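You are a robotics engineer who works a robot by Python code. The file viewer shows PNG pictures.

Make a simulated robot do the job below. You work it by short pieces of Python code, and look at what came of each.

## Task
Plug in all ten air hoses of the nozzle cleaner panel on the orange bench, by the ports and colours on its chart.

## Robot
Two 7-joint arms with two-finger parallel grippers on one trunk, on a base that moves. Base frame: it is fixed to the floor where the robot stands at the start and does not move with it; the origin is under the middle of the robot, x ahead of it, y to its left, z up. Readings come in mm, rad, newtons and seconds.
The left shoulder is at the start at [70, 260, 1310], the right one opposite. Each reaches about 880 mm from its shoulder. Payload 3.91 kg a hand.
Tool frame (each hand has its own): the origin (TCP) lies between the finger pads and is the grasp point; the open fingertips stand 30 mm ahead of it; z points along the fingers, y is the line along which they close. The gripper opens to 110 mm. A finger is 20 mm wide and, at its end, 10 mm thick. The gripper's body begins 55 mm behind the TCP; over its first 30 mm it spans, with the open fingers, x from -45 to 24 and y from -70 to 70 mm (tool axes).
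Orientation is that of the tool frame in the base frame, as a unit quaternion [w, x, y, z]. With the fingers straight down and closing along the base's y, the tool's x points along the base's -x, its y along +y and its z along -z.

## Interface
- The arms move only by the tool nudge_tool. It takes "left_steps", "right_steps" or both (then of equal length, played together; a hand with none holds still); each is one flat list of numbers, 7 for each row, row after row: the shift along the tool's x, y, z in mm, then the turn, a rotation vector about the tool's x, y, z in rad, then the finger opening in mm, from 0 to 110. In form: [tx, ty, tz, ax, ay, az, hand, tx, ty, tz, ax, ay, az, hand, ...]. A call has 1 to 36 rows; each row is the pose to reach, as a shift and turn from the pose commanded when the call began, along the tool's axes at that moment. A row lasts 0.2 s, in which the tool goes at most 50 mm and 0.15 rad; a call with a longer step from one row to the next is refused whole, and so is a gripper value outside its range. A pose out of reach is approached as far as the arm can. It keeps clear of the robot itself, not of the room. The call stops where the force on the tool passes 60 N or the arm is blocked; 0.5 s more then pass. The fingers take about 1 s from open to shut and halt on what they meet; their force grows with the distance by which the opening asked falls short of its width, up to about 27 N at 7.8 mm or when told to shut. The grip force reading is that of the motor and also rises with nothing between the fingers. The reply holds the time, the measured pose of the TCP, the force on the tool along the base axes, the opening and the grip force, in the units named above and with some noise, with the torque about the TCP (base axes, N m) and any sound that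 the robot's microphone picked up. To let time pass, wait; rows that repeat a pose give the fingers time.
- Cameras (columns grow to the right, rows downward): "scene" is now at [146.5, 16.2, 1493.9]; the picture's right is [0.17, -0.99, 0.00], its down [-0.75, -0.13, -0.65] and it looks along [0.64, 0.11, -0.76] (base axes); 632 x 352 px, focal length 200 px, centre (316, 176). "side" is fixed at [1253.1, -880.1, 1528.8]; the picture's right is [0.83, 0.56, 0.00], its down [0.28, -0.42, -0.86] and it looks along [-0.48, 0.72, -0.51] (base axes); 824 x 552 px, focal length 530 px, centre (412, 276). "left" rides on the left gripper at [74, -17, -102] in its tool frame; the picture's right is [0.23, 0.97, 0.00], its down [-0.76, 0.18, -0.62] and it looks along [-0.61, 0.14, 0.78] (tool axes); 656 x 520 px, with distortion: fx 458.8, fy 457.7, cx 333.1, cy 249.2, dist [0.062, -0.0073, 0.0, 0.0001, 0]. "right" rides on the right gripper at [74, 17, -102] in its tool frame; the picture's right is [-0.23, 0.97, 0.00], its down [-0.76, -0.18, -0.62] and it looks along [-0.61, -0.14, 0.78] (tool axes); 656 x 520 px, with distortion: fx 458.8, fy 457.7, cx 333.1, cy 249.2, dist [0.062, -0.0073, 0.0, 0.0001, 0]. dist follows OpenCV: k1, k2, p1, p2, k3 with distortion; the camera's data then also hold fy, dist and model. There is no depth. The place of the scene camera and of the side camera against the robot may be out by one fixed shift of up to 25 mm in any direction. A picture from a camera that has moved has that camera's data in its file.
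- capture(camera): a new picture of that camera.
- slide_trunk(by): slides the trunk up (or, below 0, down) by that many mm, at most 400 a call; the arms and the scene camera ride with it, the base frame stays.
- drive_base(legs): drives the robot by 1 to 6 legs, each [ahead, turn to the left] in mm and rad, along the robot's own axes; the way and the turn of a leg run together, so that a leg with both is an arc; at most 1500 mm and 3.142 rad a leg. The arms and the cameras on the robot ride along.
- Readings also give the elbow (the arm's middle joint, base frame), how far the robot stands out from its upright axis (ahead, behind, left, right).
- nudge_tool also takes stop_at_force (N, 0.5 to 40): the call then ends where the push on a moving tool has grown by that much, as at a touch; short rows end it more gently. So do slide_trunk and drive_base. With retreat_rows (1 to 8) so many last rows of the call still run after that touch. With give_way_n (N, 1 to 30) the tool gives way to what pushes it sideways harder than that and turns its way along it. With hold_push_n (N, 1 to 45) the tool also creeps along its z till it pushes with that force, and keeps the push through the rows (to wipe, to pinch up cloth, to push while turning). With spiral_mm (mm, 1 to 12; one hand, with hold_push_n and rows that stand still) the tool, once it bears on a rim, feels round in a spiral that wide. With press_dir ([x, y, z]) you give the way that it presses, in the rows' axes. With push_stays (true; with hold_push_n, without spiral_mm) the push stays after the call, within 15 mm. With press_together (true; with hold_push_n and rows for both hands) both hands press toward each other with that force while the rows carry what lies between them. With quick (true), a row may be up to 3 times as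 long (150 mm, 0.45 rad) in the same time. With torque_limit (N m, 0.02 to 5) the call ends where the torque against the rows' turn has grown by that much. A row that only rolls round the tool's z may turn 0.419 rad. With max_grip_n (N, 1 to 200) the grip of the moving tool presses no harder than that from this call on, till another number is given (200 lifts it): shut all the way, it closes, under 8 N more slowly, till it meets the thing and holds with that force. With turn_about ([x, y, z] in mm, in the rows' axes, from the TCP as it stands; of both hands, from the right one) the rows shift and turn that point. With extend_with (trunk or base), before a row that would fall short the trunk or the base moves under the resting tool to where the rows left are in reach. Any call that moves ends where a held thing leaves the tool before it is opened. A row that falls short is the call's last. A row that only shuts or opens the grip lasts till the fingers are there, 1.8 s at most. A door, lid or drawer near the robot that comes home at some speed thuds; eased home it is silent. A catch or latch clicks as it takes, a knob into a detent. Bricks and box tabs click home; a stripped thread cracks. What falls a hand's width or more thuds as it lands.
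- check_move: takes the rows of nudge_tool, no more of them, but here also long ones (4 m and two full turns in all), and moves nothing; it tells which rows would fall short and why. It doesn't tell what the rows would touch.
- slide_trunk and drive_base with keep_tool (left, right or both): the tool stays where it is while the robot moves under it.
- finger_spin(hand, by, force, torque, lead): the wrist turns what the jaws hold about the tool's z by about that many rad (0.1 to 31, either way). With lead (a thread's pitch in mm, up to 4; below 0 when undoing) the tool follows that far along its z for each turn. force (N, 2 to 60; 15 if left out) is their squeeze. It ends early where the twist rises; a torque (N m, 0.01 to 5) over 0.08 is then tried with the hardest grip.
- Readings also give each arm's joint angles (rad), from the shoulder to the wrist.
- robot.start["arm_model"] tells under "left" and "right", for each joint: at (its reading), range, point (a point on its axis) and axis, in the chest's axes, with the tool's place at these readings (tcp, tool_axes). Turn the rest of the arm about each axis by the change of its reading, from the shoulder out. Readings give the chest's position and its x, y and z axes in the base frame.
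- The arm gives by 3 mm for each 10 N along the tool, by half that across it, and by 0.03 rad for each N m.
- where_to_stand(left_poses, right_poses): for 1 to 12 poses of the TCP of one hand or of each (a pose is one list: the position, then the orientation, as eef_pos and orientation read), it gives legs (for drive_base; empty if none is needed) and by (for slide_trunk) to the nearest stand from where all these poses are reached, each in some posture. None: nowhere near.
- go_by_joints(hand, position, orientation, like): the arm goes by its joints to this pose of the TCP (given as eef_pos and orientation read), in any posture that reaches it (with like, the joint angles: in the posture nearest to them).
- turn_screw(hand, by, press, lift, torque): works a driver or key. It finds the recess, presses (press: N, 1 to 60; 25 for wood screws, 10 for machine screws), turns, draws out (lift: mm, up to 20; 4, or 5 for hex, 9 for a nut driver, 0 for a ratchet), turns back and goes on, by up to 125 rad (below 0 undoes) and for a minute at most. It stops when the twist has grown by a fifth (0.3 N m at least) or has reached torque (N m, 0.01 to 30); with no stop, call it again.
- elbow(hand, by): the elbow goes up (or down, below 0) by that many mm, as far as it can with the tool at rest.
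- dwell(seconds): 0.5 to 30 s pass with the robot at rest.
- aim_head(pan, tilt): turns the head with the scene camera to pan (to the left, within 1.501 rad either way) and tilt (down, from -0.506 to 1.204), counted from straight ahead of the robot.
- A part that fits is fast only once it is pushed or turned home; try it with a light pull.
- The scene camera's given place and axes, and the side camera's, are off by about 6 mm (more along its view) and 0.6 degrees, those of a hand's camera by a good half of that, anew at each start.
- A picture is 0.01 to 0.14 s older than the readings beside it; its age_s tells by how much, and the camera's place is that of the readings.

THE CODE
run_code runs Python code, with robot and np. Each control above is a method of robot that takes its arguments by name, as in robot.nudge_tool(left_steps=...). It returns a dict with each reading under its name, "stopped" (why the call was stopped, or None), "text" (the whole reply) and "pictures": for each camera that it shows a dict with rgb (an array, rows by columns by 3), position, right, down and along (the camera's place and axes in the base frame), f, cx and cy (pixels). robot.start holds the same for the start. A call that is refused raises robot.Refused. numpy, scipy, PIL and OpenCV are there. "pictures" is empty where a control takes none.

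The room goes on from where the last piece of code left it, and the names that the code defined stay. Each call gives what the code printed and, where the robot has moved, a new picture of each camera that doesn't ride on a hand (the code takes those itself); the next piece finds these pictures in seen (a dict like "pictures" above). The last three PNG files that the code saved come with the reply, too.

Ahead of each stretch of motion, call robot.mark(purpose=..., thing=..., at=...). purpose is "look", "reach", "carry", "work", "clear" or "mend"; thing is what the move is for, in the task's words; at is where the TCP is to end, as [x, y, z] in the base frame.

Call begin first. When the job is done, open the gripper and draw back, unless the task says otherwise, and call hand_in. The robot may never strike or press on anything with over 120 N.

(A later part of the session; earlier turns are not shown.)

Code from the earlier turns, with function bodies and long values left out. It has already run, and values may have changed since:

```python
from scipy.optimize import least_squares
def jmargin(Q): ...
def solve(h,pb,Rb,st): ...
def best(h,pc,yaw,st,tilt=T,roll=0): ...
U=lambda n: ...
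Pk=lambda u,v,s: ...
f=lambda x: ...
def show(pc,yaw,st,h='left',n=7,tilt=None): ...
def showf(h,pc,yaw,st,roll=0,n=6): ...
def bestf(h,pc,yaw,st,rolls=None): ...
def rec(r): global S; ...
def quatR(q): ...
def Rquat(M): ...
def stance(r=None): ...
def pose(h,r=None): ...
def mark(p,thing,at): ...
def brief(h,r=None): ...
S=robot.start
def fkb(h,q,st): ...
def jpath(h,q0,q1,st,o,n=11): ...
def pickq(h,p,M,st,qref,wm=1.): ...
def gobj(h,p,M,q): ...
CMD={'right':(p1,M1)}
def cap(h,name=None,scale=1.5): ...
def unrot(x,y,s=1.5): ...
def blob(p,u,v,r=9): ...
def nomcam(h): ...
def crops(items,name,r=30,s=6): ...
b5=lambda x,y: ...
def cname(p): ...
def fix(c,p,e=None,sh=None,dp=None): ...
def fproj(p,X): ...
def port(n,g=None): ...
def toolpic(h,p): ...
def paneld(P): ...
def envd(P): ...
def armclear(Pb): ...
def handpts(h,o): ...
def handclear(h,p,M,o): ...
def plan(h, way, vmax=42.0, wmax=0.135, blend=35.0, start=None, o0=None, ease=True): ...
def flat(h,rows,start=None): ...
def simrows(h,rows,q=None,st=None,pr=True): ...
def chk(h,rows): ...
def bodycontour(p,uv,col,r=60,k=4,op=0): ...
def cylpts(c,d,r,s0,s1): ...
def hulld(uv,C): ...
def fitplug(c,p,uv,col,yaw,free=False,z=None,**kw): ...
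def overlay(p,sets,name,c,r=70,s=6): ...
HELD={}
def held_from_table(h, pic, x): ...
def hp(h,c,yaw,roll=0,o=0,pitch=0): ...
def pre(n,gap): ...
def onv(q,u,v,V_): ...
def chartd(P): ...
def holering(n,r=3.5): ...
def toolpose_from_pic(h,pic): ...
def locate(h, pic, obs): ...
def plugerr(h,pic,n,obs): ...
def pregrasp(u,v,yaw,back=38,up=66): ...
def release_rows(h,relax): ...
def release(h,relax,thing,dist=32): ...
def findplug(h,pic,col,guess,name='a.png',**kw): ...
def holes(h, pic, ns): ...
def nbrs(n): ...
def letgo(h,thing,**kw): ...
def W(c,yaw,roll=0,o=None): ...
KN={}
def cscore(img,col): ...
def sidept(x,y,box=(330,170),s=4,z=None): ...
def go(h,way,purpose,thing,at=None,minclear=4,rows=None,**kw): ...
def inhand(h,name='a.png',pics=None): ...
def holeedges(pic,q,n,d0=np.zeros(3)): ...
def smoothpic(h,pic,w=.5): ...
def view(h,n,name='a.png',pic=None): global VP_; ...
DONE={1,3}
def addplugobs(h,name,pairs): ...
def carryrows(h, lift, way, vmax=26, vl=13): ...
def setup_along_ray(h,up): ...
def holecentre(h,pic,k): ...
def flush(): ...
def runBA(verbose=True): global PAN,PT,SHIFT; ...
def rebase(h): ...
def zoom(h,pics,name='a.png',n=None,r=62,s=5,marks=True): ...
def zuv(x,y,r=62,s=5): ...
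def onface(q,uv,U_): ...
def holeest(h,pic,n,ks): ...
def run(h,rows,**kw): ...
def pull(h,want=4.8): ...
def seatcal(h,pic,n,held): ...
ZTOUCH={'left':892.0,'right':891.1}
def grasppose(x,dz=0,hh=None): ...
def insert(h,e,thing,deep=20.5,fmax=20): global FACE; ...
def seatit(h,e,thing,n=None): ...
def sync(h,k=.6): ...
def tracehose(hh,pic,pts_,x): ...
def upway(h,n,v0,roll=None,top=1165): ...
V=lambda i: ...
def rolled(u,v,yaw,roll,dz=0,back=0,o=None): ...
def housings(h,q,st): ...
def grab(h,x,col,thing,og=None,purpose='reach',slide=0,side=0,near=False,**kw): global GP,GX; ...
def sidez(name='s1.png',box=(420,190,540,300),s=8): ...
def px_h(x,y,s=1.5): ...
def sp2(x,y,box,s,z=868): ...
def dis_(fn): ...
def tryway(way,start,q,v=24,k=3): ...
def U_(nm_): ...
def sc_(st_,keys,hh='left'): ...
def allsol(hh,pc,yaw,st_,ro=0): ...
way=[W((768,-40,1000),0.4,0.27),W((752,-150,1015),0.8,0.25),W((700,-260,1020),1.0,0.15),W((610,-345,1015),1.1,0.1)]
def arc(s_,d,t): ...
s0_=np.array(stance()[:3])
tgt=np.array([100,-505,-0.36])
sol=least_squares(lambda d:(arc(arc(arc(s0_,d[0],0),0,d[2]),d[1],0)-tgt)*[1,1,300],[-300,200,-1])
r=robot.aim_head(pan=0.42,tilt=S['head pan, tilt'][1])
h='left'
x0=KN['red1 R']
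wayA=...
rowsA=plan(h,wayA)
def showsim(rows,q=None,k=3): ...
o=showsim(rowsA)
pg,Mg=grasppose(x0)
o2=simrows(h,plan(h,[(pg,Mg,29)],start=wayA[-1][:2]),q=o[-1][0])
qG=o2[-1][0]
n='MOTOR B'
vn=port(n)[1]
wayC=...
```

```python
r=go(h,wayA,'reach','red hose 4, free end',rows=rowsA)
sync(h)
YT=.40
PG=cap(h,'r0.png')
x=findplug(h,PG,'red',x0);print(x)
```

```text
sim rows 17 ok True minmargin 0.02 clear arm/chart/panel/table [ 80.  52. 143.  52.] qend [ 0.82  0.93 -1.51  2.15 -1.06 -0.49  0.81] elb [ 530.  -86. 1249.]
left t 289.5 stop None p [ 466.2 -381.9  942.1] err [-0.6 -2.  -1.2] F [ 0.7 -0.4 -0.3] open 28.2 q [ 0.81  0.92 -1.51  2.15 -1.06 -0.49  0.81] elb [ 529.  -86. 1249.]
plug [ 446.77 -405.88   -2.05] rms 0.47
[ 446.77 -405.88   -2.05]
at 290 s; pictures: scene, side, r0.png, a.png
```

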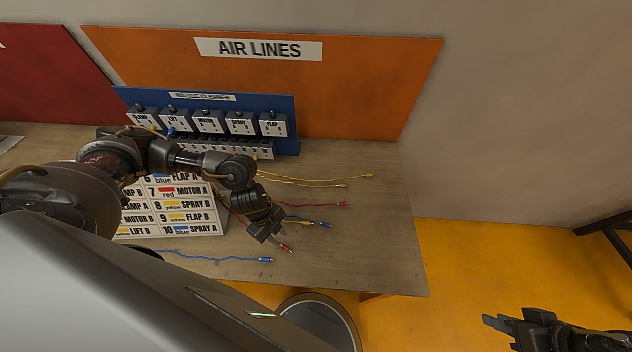

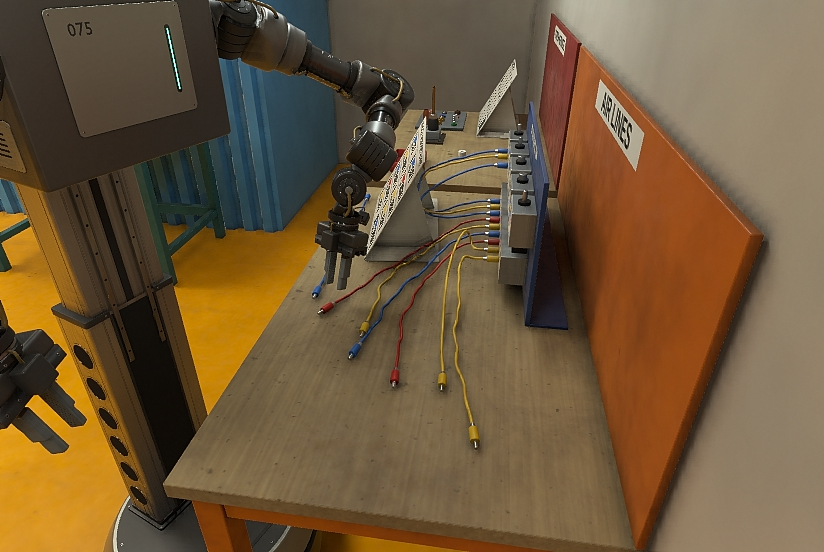

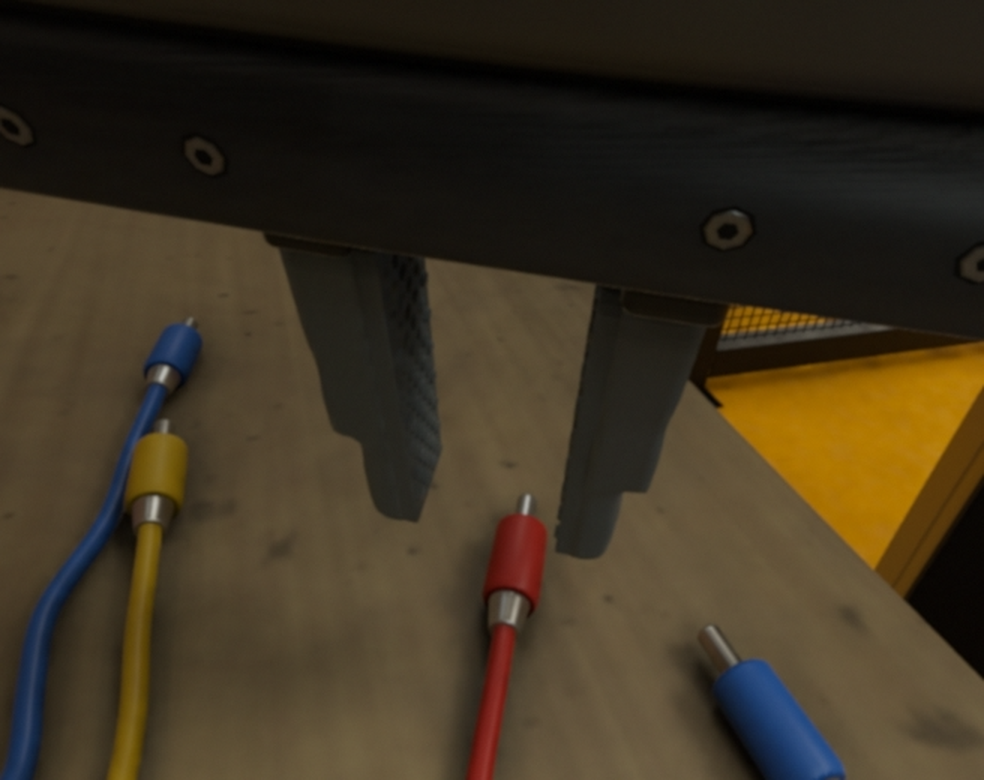

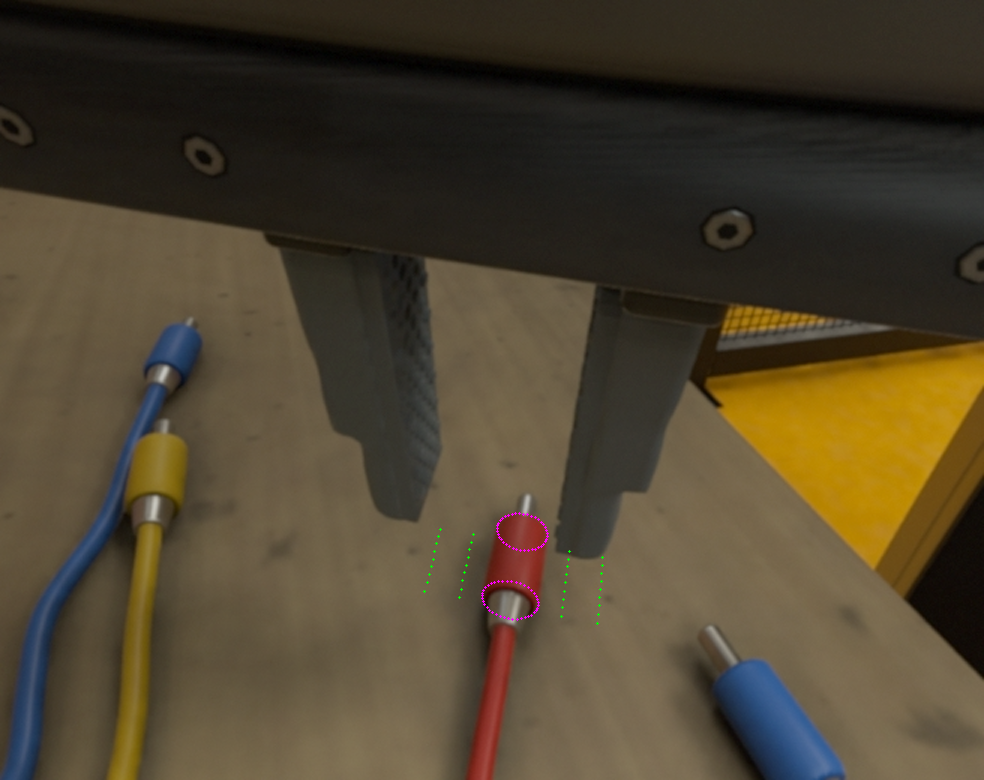

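```python
KN['yel1 R']=findplug(h,PG,'yellow',KN['yel1 R'],name='b.png')
PG_y=PG
BACK=0.7
r=grab(h,x,'red','red hose 4, free end')
print(HELD)
inhand(h)
```

```text
plug [ 543.2  -467.24   -1.6 ] rms 0.63
sim rows 5 ok True minmargin 0.39 clear arm/chart/panel/table [ 75. 113. 294.  -0.] qend [ 0.7   0.84 -1.53  2.02 -0.93 -0.57  0.72] elb [ 515. -104. 1212.]
left t 290.8 stop None p [ 452.2 -399.3  891.2] err [ 2.  -0.  -0.1] F [-0.2 -0.5  0. ] open 28.2 q [ 0.7   0.84 -1.52  2.02 -0.94 -0.57  0.73] elb [ 516. -103. 1212.]
left t 291.6 stop None p [ 452.8 -399.3  890.9] err [ 2.6 -0.1  0.5] F [ 0.8 -0.   2.9] open 13.7 q [ 0.7   0.84 -1.52  2.02 -0.94 -0.57  0.72] elb [ 516. -103. 1212.]
Fz 0.0 z 891.2 890.9 plug [ 446.77 -405.13   -2.05] rms 1.01 in tool [-1.8  -1.08 26.54] s 9.05 up -25.02
{'right': array([ 1.08, -0.4 , 25.18]), 'left': array([-1.8 ,  0.  , 26.54])}
at 292 s; pictures: scene, side, b.png, a.png
```

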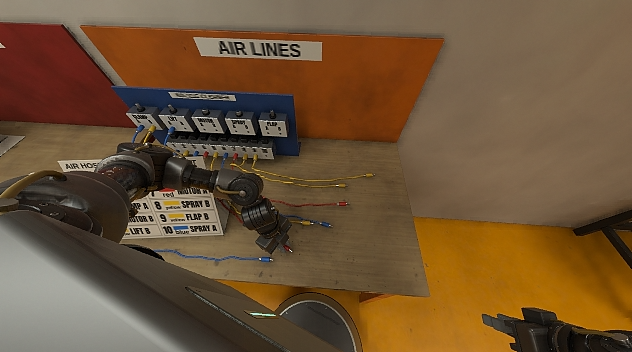

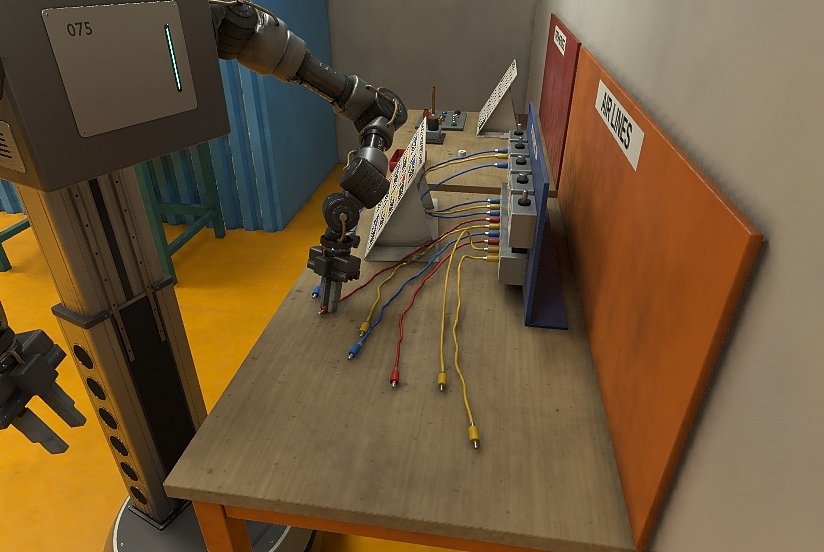

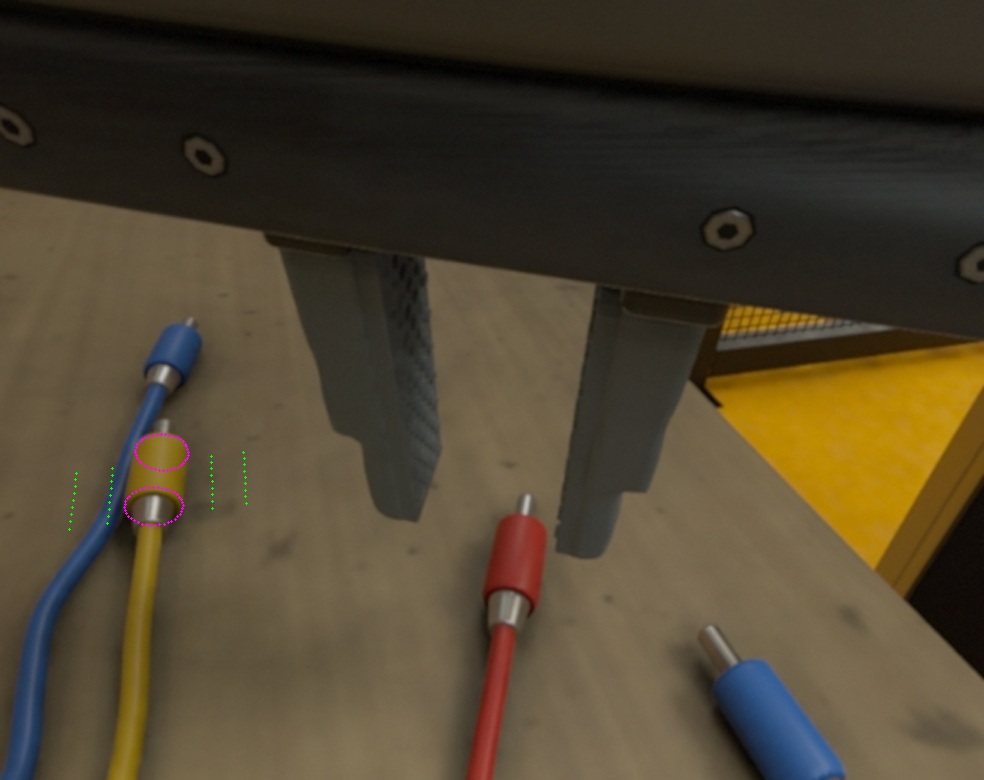

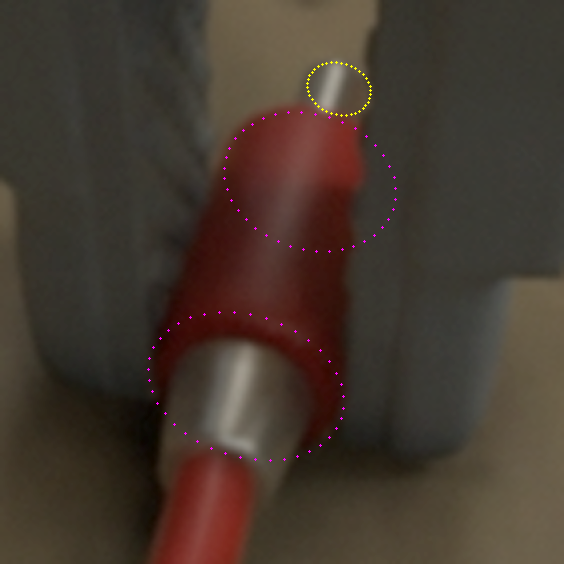

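```python
lift=hp(h,(450,-402,900),-2.05)
wayC=[hp(h,(520,-405,985),-1.83,-0.05,0,0.1),hp(h,(640,-365,1090),-1.4,-0.1,0,0.15),hp(h,(735,-255,1155),-0.9,-0.15,0,0.1),hp(h,(760,vn-45,1150),-0.35,-0.15)]+upway(h,n,0)
rows=carryrows(h,lift,wayC,vmax=27)
r=go(h,wayC,'carry','red hose 4 to MOTOR B',rows=rows)
sync(h)
e=view(h,n);print(e)
sidez('s1.png',(280,100,560,450),3.2)
```

```text
sim rows 29 ok True minmargin 0.10 clear arm/chart/panel/table [76. 35. 26.  9.] qend [ 1.08  1.32 -1.27  1.38 -1.06 -0.05  1.95] elb [ 487.   10. 1372.]
left t 297.9 stop None p [ 780.4  -91.5 1071.1] err [0.7 1.9 1.3] F [ 0.4 -0.3  0.2] open 13.7 q [ 1.1   1.33 -1.3   1.38 -1.06 -0.04  1.96] elb [ 485.   12. 1373.]
reading-cmd [ 0.38 -0.24  0.81]
edges {'LIFT B': 40, 'MOTOR A': 16, 'MOTOR B': 22, 'SPRAY A': 40}
shift [ 1.01 -0.68  0.67  0.04] tip->hole [11.24  0.33 -0.72] axis [1.0, -0.006, 0.0]
[11.24  0.33 -0.72]
at 298 s; pictures: scene, side, a.png, s1.png
```

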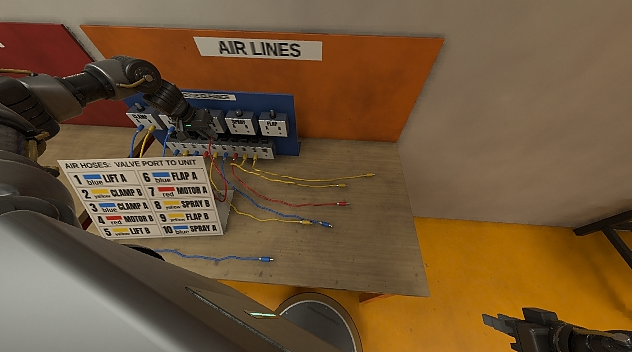

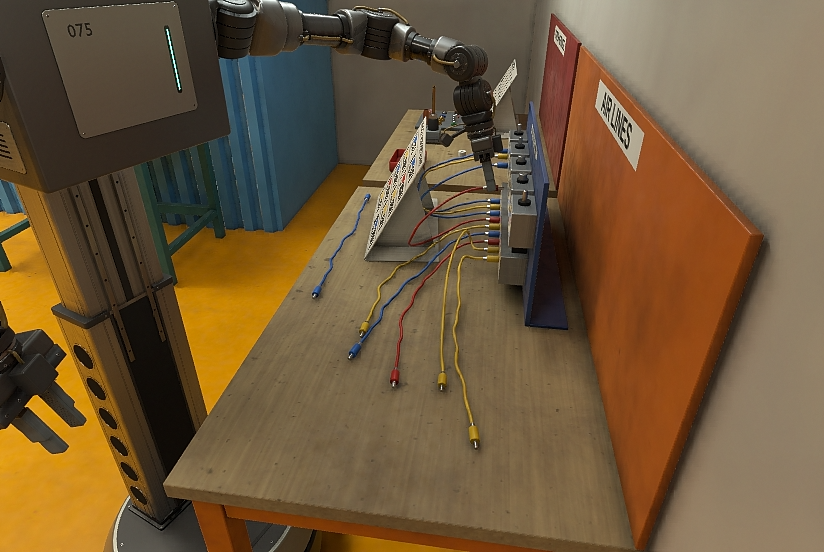

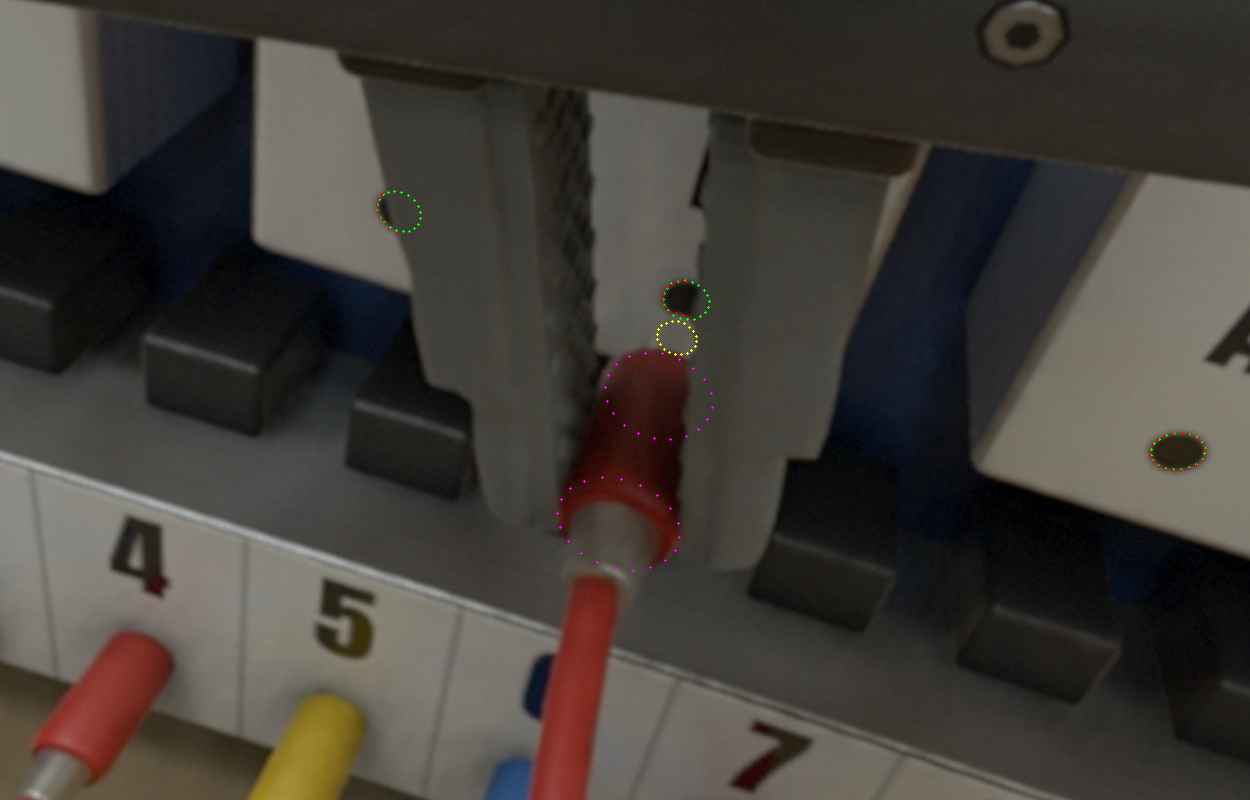

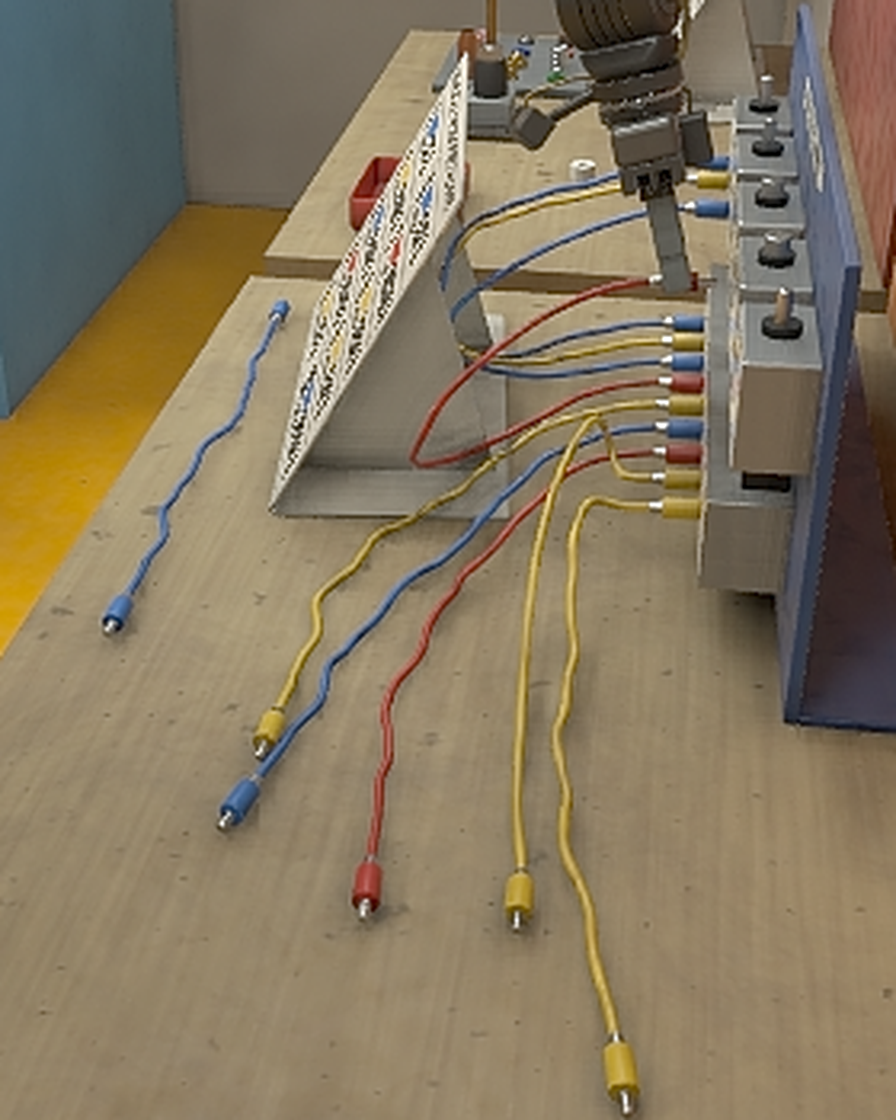

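```python
ok=seatit(h,e+[0,0,-0.2],'red hose 4 at MOTOR B',n);print(ok,DONE)
PG=cap(h,'r0.png')
```

```text
left t 300.0 stop None p [ 798.2  -91.6 1069.2] err [-0.2  0.  -0.7] F [-4.5 -0.3  0.7] open 13.7 q [ 1.13  1.28 -1.29  1.28 -1.08 -0.02  1.91] elb [ 502.   -3. 1367.]
depth [ 6.79 -0.02 -0.68]
left t 301.5 stop None p [ 803.9  -91.8 1071. ] err [-8.1 -0.1  1.1] F [-17.7  -1.9   0.3] open 13.7 q [ 1.15  1.23 -1.3   1.2  -1.12 -0.01  1.87] elb [ 513.  -11. 1366.]
{'heard': 'snap'}
depth [12.43 -0.25  1.12] heard snap
left t 302.2 stop None p [ 803.3  -91.8 1070. ] err [ 4.6 -0.2  0.1] F [6.1 2.9 0. ] open 13.7 q [ 1.13  1.27 -1.29  1.27 -1.08 -0.03  1.9 ] elb [ 504.   -5. 1368.]
pull 6.1 N, moved -0.5 mm
HOLDS
MOTOR B ['MOTOR A', 'SPRAY A'] shift [ 1.55 -1.24  0.45] hole-held: s 14.93 up 0.49 y 0.35
MOTOR B ['MOTOR A', 'SPRAY A'] shift [ 0. -0.  0.] hole-held: s 13.37 up 0.23 y 1.63
True {1, 2, 3, 4, 'CLAMP B', 5, 7, 8, 9, 6, 'MOTOR B', 'LIFT A', 'CLAMP A'}
at 302 s; pictures: scene, side, r0.png
```

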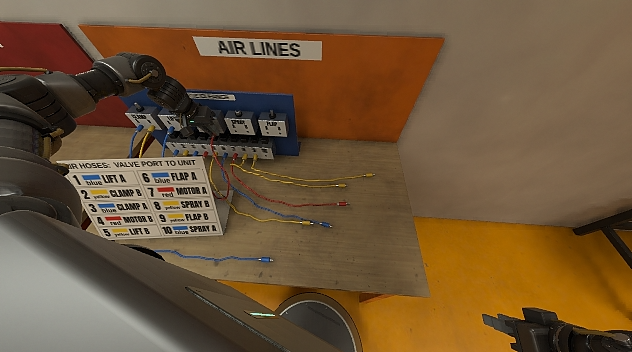

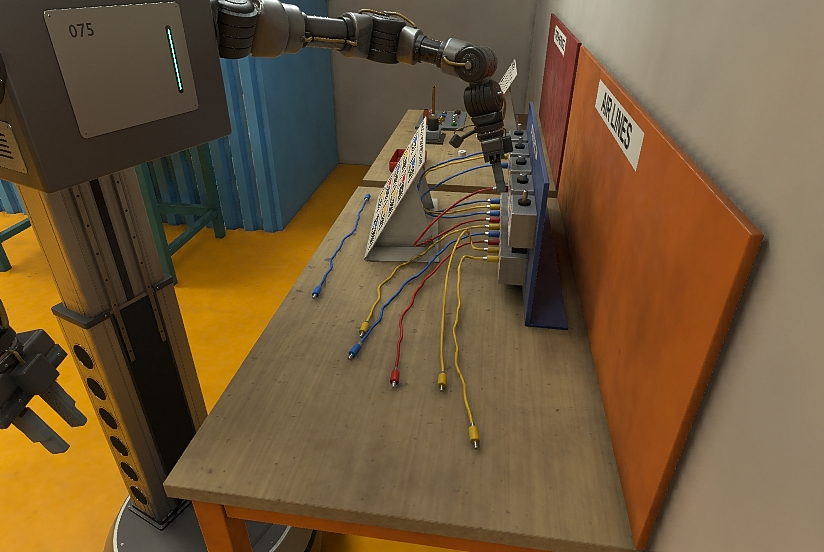

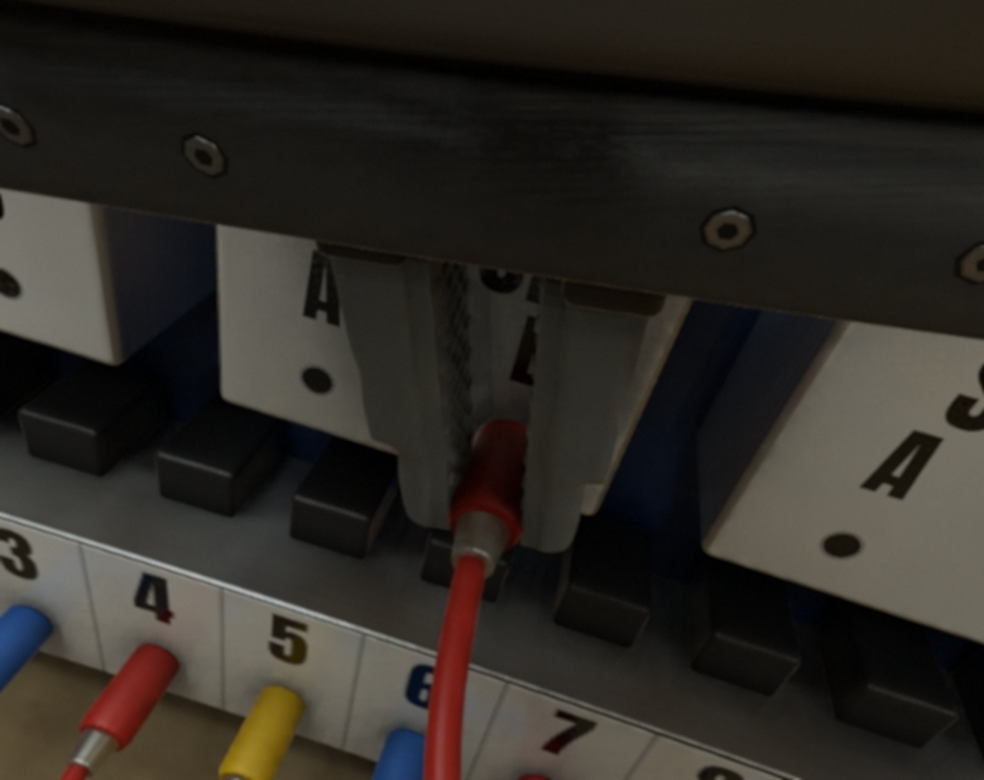

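```python
letgo(h,'red hose 4 at MOTOR B'); sync(h)
x0=KN['yel1 R']
wayA=[W((765,-150,1115),-0.35,-0.15),W((715,-280,1090),-0.95,-0.1),W((610,-385,985),-1.45,-0.03),pregrasp(*x0,back=52,up=50)]
rowsA=plan(h,wayA)
o=showsim(rowsA)
r=go(h,wayA,'reach','yellow hose 5, free end',rows=rowsA)
sync(h)
PG=cap(h,'r0.png')
x=findplug(h,PG,'yellow',x0);print(x)
print(dis_(tracehose))
```

```text
left t 304.2 stop None p [ 792.3  -87.5 1100.5] err [-1.  -0.5  0.2] F [0.1 0.7 0.1] open 26.7 q [ 1.17  1.31 -1.25  1.33 -1.16 -0.04  1.93] elb [ 493.    8. 1378.]
sim rows 15 ok True minmargin 0.17 clear arm/chart/panel/table [71. 51. 19. 50.] qend [ 0.87  0.88 -1.48  2.   -1.   -0.49  1.18] elb [ 544. -103. 1253.]
0 [ 786.  -98. 1108.] [ 1.18  1.33 -1.25  1.38 -1.18 -0.03  1.9 ] True [125.  67.  19. 213.]
3 [ 750. -170. 1135.] [ 1.24  1.32 -1.24  1.61 -1.28  0.01  1.74] True [116.  77.  48. 240.]
6 [ 719. -255. 1118.] [ 1.23  1.21 -1.27  1.76 -1.3  -0.02  1.59] True [110.  61.  76. 224.]
9 [ 655. -332. 1056.] [ 1.12  1.1  -1.34  1.94 -1.2  -0.16  1.45] True [ 87.  62. 115. 163.]
12 [ 580. -391.  979.] [ 0.96  0.94 -1.44  2.   -1.08 -0.39  1.28] True [ 79. 106. 191.  87.]
14 [ 545. -408.  941.] [ 0.87  0.88 -1.48  2.   -1.   -0.49  1.18] True [ 71. 119. 225.  50.]
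sim rows 15 ok True minmargin 0.17 clear arm/chart/panel/table [71. 51. 19. 50.] qend [ 0.87  0.88 -1.48  2.   -1.   -0.49  1.18] elb [ 544. -103. 1253.]
left t 308.1 stop None p [ 546.8 -408.4  939.5] err [ 1.8 -0.6 -1.8] F [-0.4  0.8 -0.3] open 28.7 q [ 0.9   0.88 -1.52  1.99 -0.97 -0.49  1.19] elb [ 550. -105. 1257.]
plug [ 544.05 -468.71   -1.61] rms 0.66
[ 544.05 -468.71   -1.61]
fix hh, pic CALL q ;
 np array|self np cos|self x 2 CALL np sin|self x 2 CALL CALL d ;
 np array|self d 1 d 0 CALL nrm ;
 pts_ to L2 a, b ;
 tb onz q unrot a, b CALL 863 INTRINSIC_LIST_TO_TUPLE CALL CALL CALL None 2 X ;
 print X round|self 1 CALL 'along %.1f left %.1f' X, x None 2 - d @ X, x None 2 - nrm @ % CALL ;
 to L1 ;
 None ;
at 308 s; pictures: scene, side, r0.png, a.png
```

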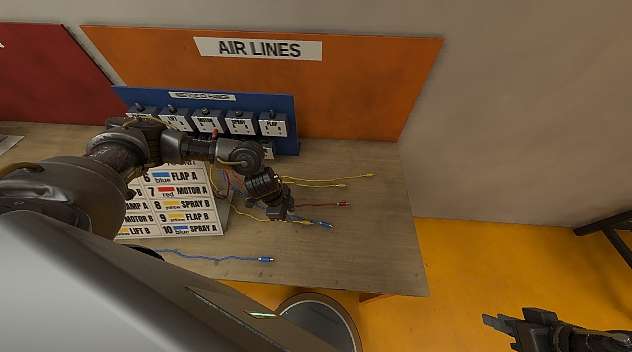

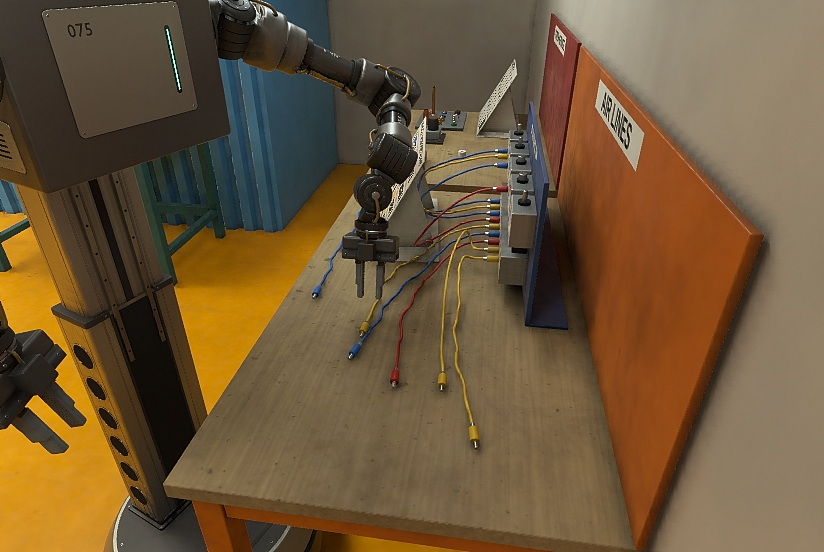

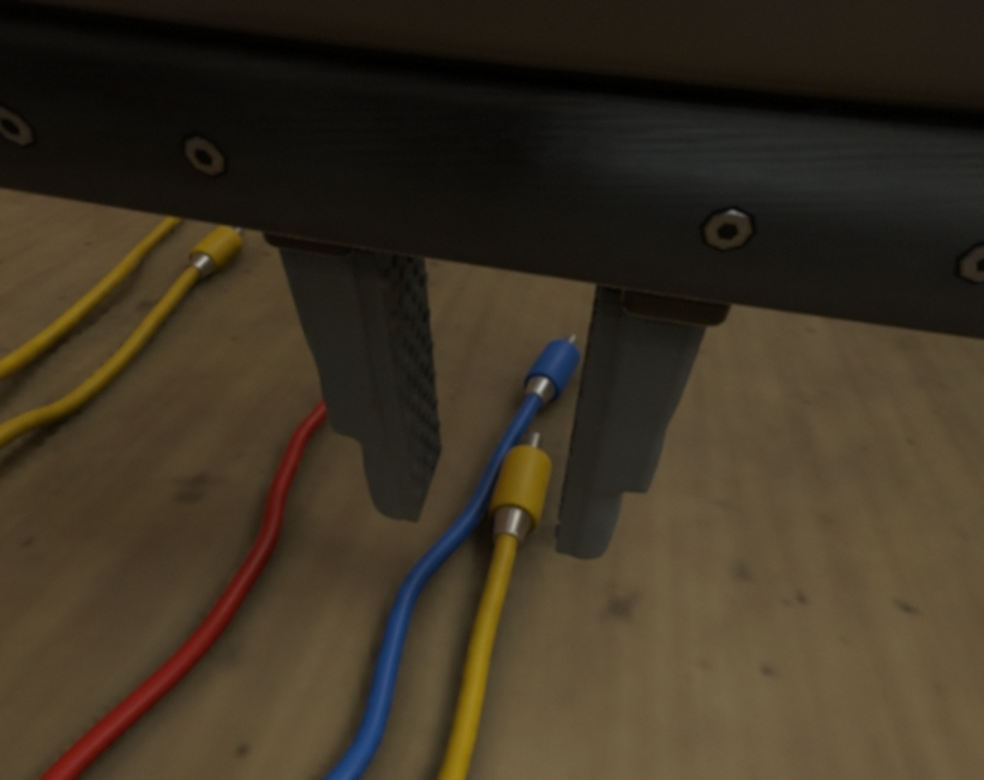

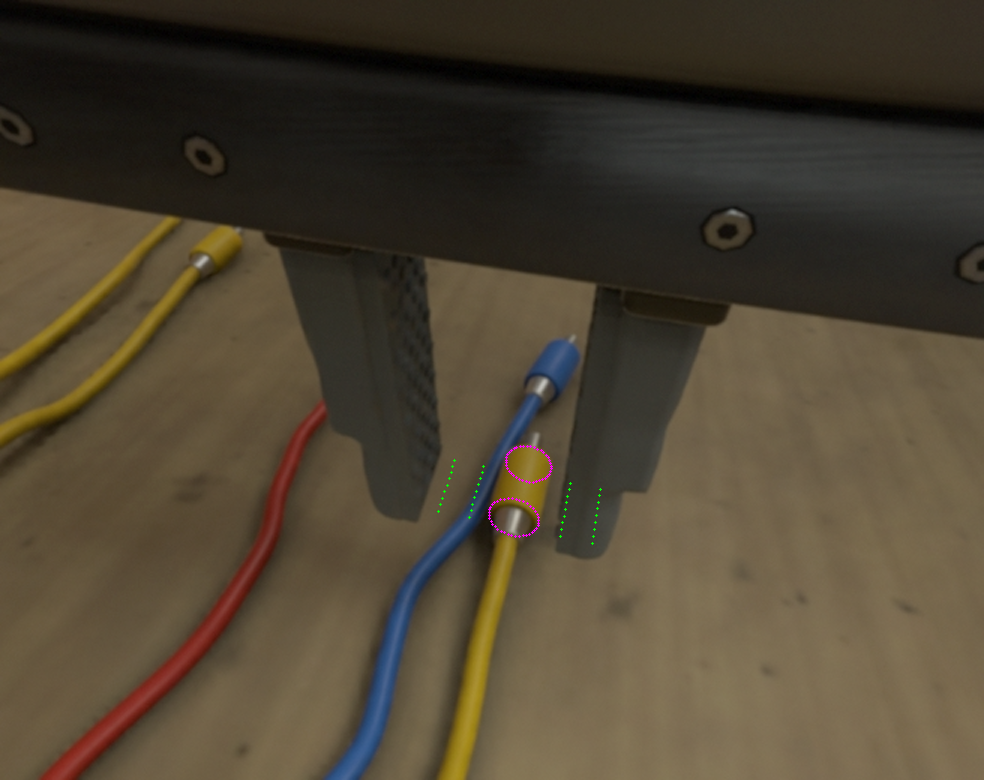

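```python
print(dis_(unrot))
tracehose(h,PG,[(535,400),(505,450),(485,490),(472,520),(445,548),(420,575),(402,605),(390,650),(380,700),(368,745)],x)
print()
tracehose(h,PG,[(505,555),(495,600),(480,660),(465,720)],x)
```

```text
655 x, s / 0.5 0.5 s / - - - 519 y, s / 0.5 0.5 s / - - - ;

[ 546.6 -525.1] along 56.3 left 4.5
[ 552.8 -492.2] along 23.2 left 9.6
[ 555.7 -470.5] along 1.3 left 11.7
[ 557.1 -456.3] along -12.9 left 12.6
[ 562.4 -443.2] along -26.1 left 17.5
[ 566.9 -431.9] along -37.7 left 21.5
[ 568.8 -421. ] along -48.6 left 23.1
[ 567.8 -407.2] along -62.3 left 21.6
[ 566.1 -394.1] along -75.4 left 19.4
[ 565.4 -383.5] along -85.9 left 18.3

[ 544.8 -444.8] along -23.9 left -0.1
[ 544.9 -428.4] along -40.3 left -0.6
[ 545.3 -409.6] along -59.1 left -0.9
[ 545.6 -393.7] along -75.0 left -1.1
at 308 s; pictures: none, as the robot has not moved
```

```python
ZTOUCH['left']=891.2
pg,Mg=grasppose(x);d=np.array([np.cos(x[2]),np.sin(x[2]),0]);nl=np.array([-d[1],d[0],0])
L_=pg-50*d-0.8*nl
rows=[(pg-51*d+[0,0,40],Mg,18),(L_+[0,0,28],Mg,12),(L_+[0,0,16],Mg,12),(L_+[0,0,7],Mg,12),(L_+[0,0,2.5],Mg,12),(L_+[0,0,1.2],Mg,12),(L_+[0,0,1.2],Mg,30),(L_+[0,0,1.2],Mg,48),(L_+[0,0,1.2],Mg,60)]
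simrows(h,rows)
mark('reach','yellow hose 5, free end: nudge the blue hose aside',pg)
r=run(h,rows)
PG=cap(h,'r0.png')
```

```text
sim rows 9 ok True minmargin 0.52 clear arm/chart/panel/table [ 58. 117. 224.   0.] qend [ 0.82  0.84 -1.54  1.86 -0.85 -0.49  1.04] elb [ 538. -115. 1232.]
left t 311.3 stop None p [ 545.4 -411.3  890.1] err [ 0.1  0.1 -1.6] F [ 0.  -0.2 -0.9] open 60.7 q [ 0.81  0.84 -1.54  1.85 -0.86 -0.48  1.03] elb [ 537. -116. 1231.]
at 311 s; pictures: scene, side, r0.png
```

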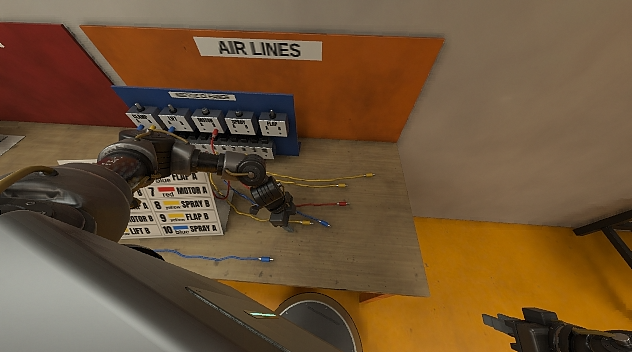

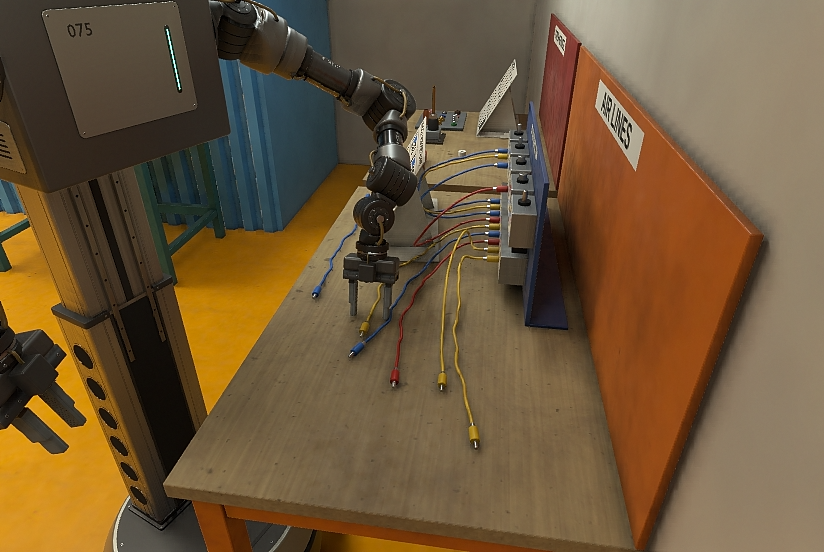

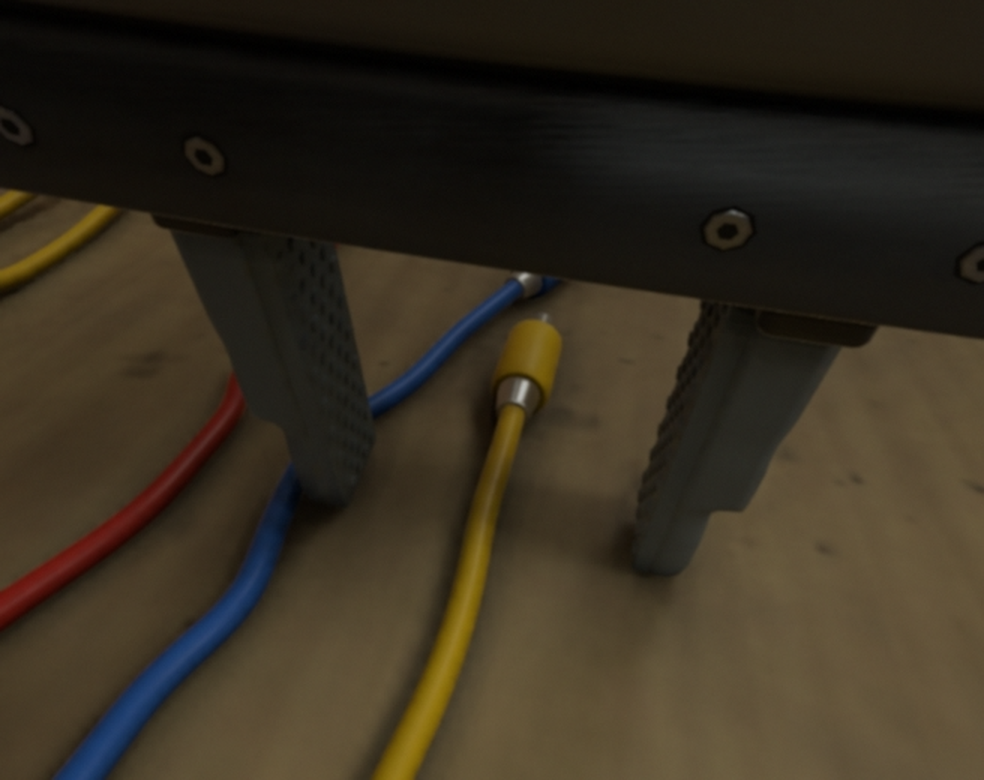

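```python
x=findplug(h,PG,'yellow',x);print(x)
tracehose(h,PG,[(510,292),(470,325),(440,352),(410,382),(380,403),(290,485),(268,540),(250,585)],x)
```

```text
plug [ 544.2  -462.67   -1.6 ] rms 0.98
[ 544.2  -462.67   -1.6 ]
[ 556.4 -514.7] along 51.7 left 13.7
[ 564.8 -488.9] along 25.6 left 21.3
[ 569.9 -471. ] along 7.6 left 25.9
[ 574.  -453.9] along -9.6 left 29.5
[ 578.7 -442.7] along -20.9 left 33.9
[ 588.  -408.9] along -55.0 left 42.2
[ 585.7 -393.2] along -70.6 left 39.5
[ 584.1 -382.4] along -81.4 left 37.6
at 311 s; pictures: a.png
```

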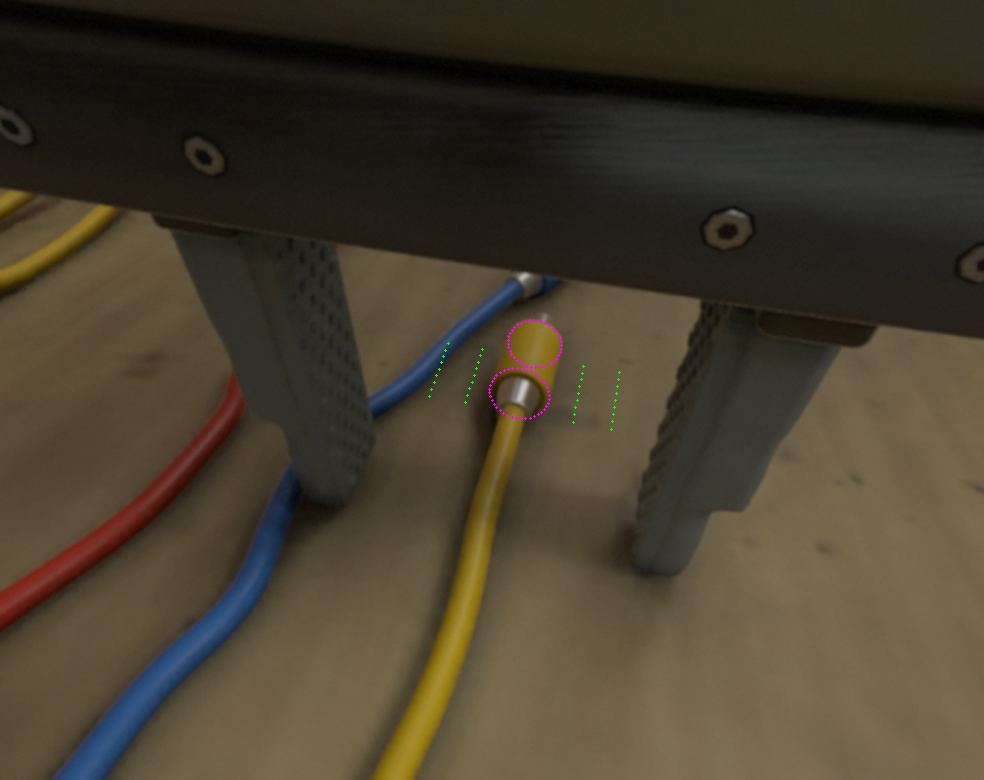

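```python
x=np.array([544.1,-466.5,-1.605])
pg,Mg=grasppose(x);d=np.array([np.cos(x[2]),np.sin(x[2]),0])
rows=[(pg-46*d+[0,0,1.5],Mg,42),(pg-42*d+[0,0,1.5],Mg,25),(pg-34*d+[0,0,1.5],Mg,23),(pg-22*d+[0,0,1.5],Mg,23),(pg-10*d+[0,0,1.5],Mg,23),(pg-3*d+[0,0,1.0],Mg,23),(pg+[0,0,0],Mg,23),(pg+[0,0,-1.3],Mg,23)]
mark('reach','yellow hose 5, free end',pg)
r=run(h,rows)
PG=cap(h,'r0.png')
x2=findplug(h,PG,'yellow',x);print(x2)
```

```text
left t 313.1 stop None p [ 543.2 -459.6  891.5] err [-1.2 -0.4  2.3] F [-0.7  1.9  5.9] open 22.7 q [ 0.84  0.71 -1.52  1.8  -0.92 -0.52  1.12] elb [ 548. -156. 1216.]
plug [ 543.59 -466.06   -1.6 ] rms 0.86
[ 543.59 -466.06   -1.6 ]
at 313 s; pictures: scene, side, r0.png, a.png
```

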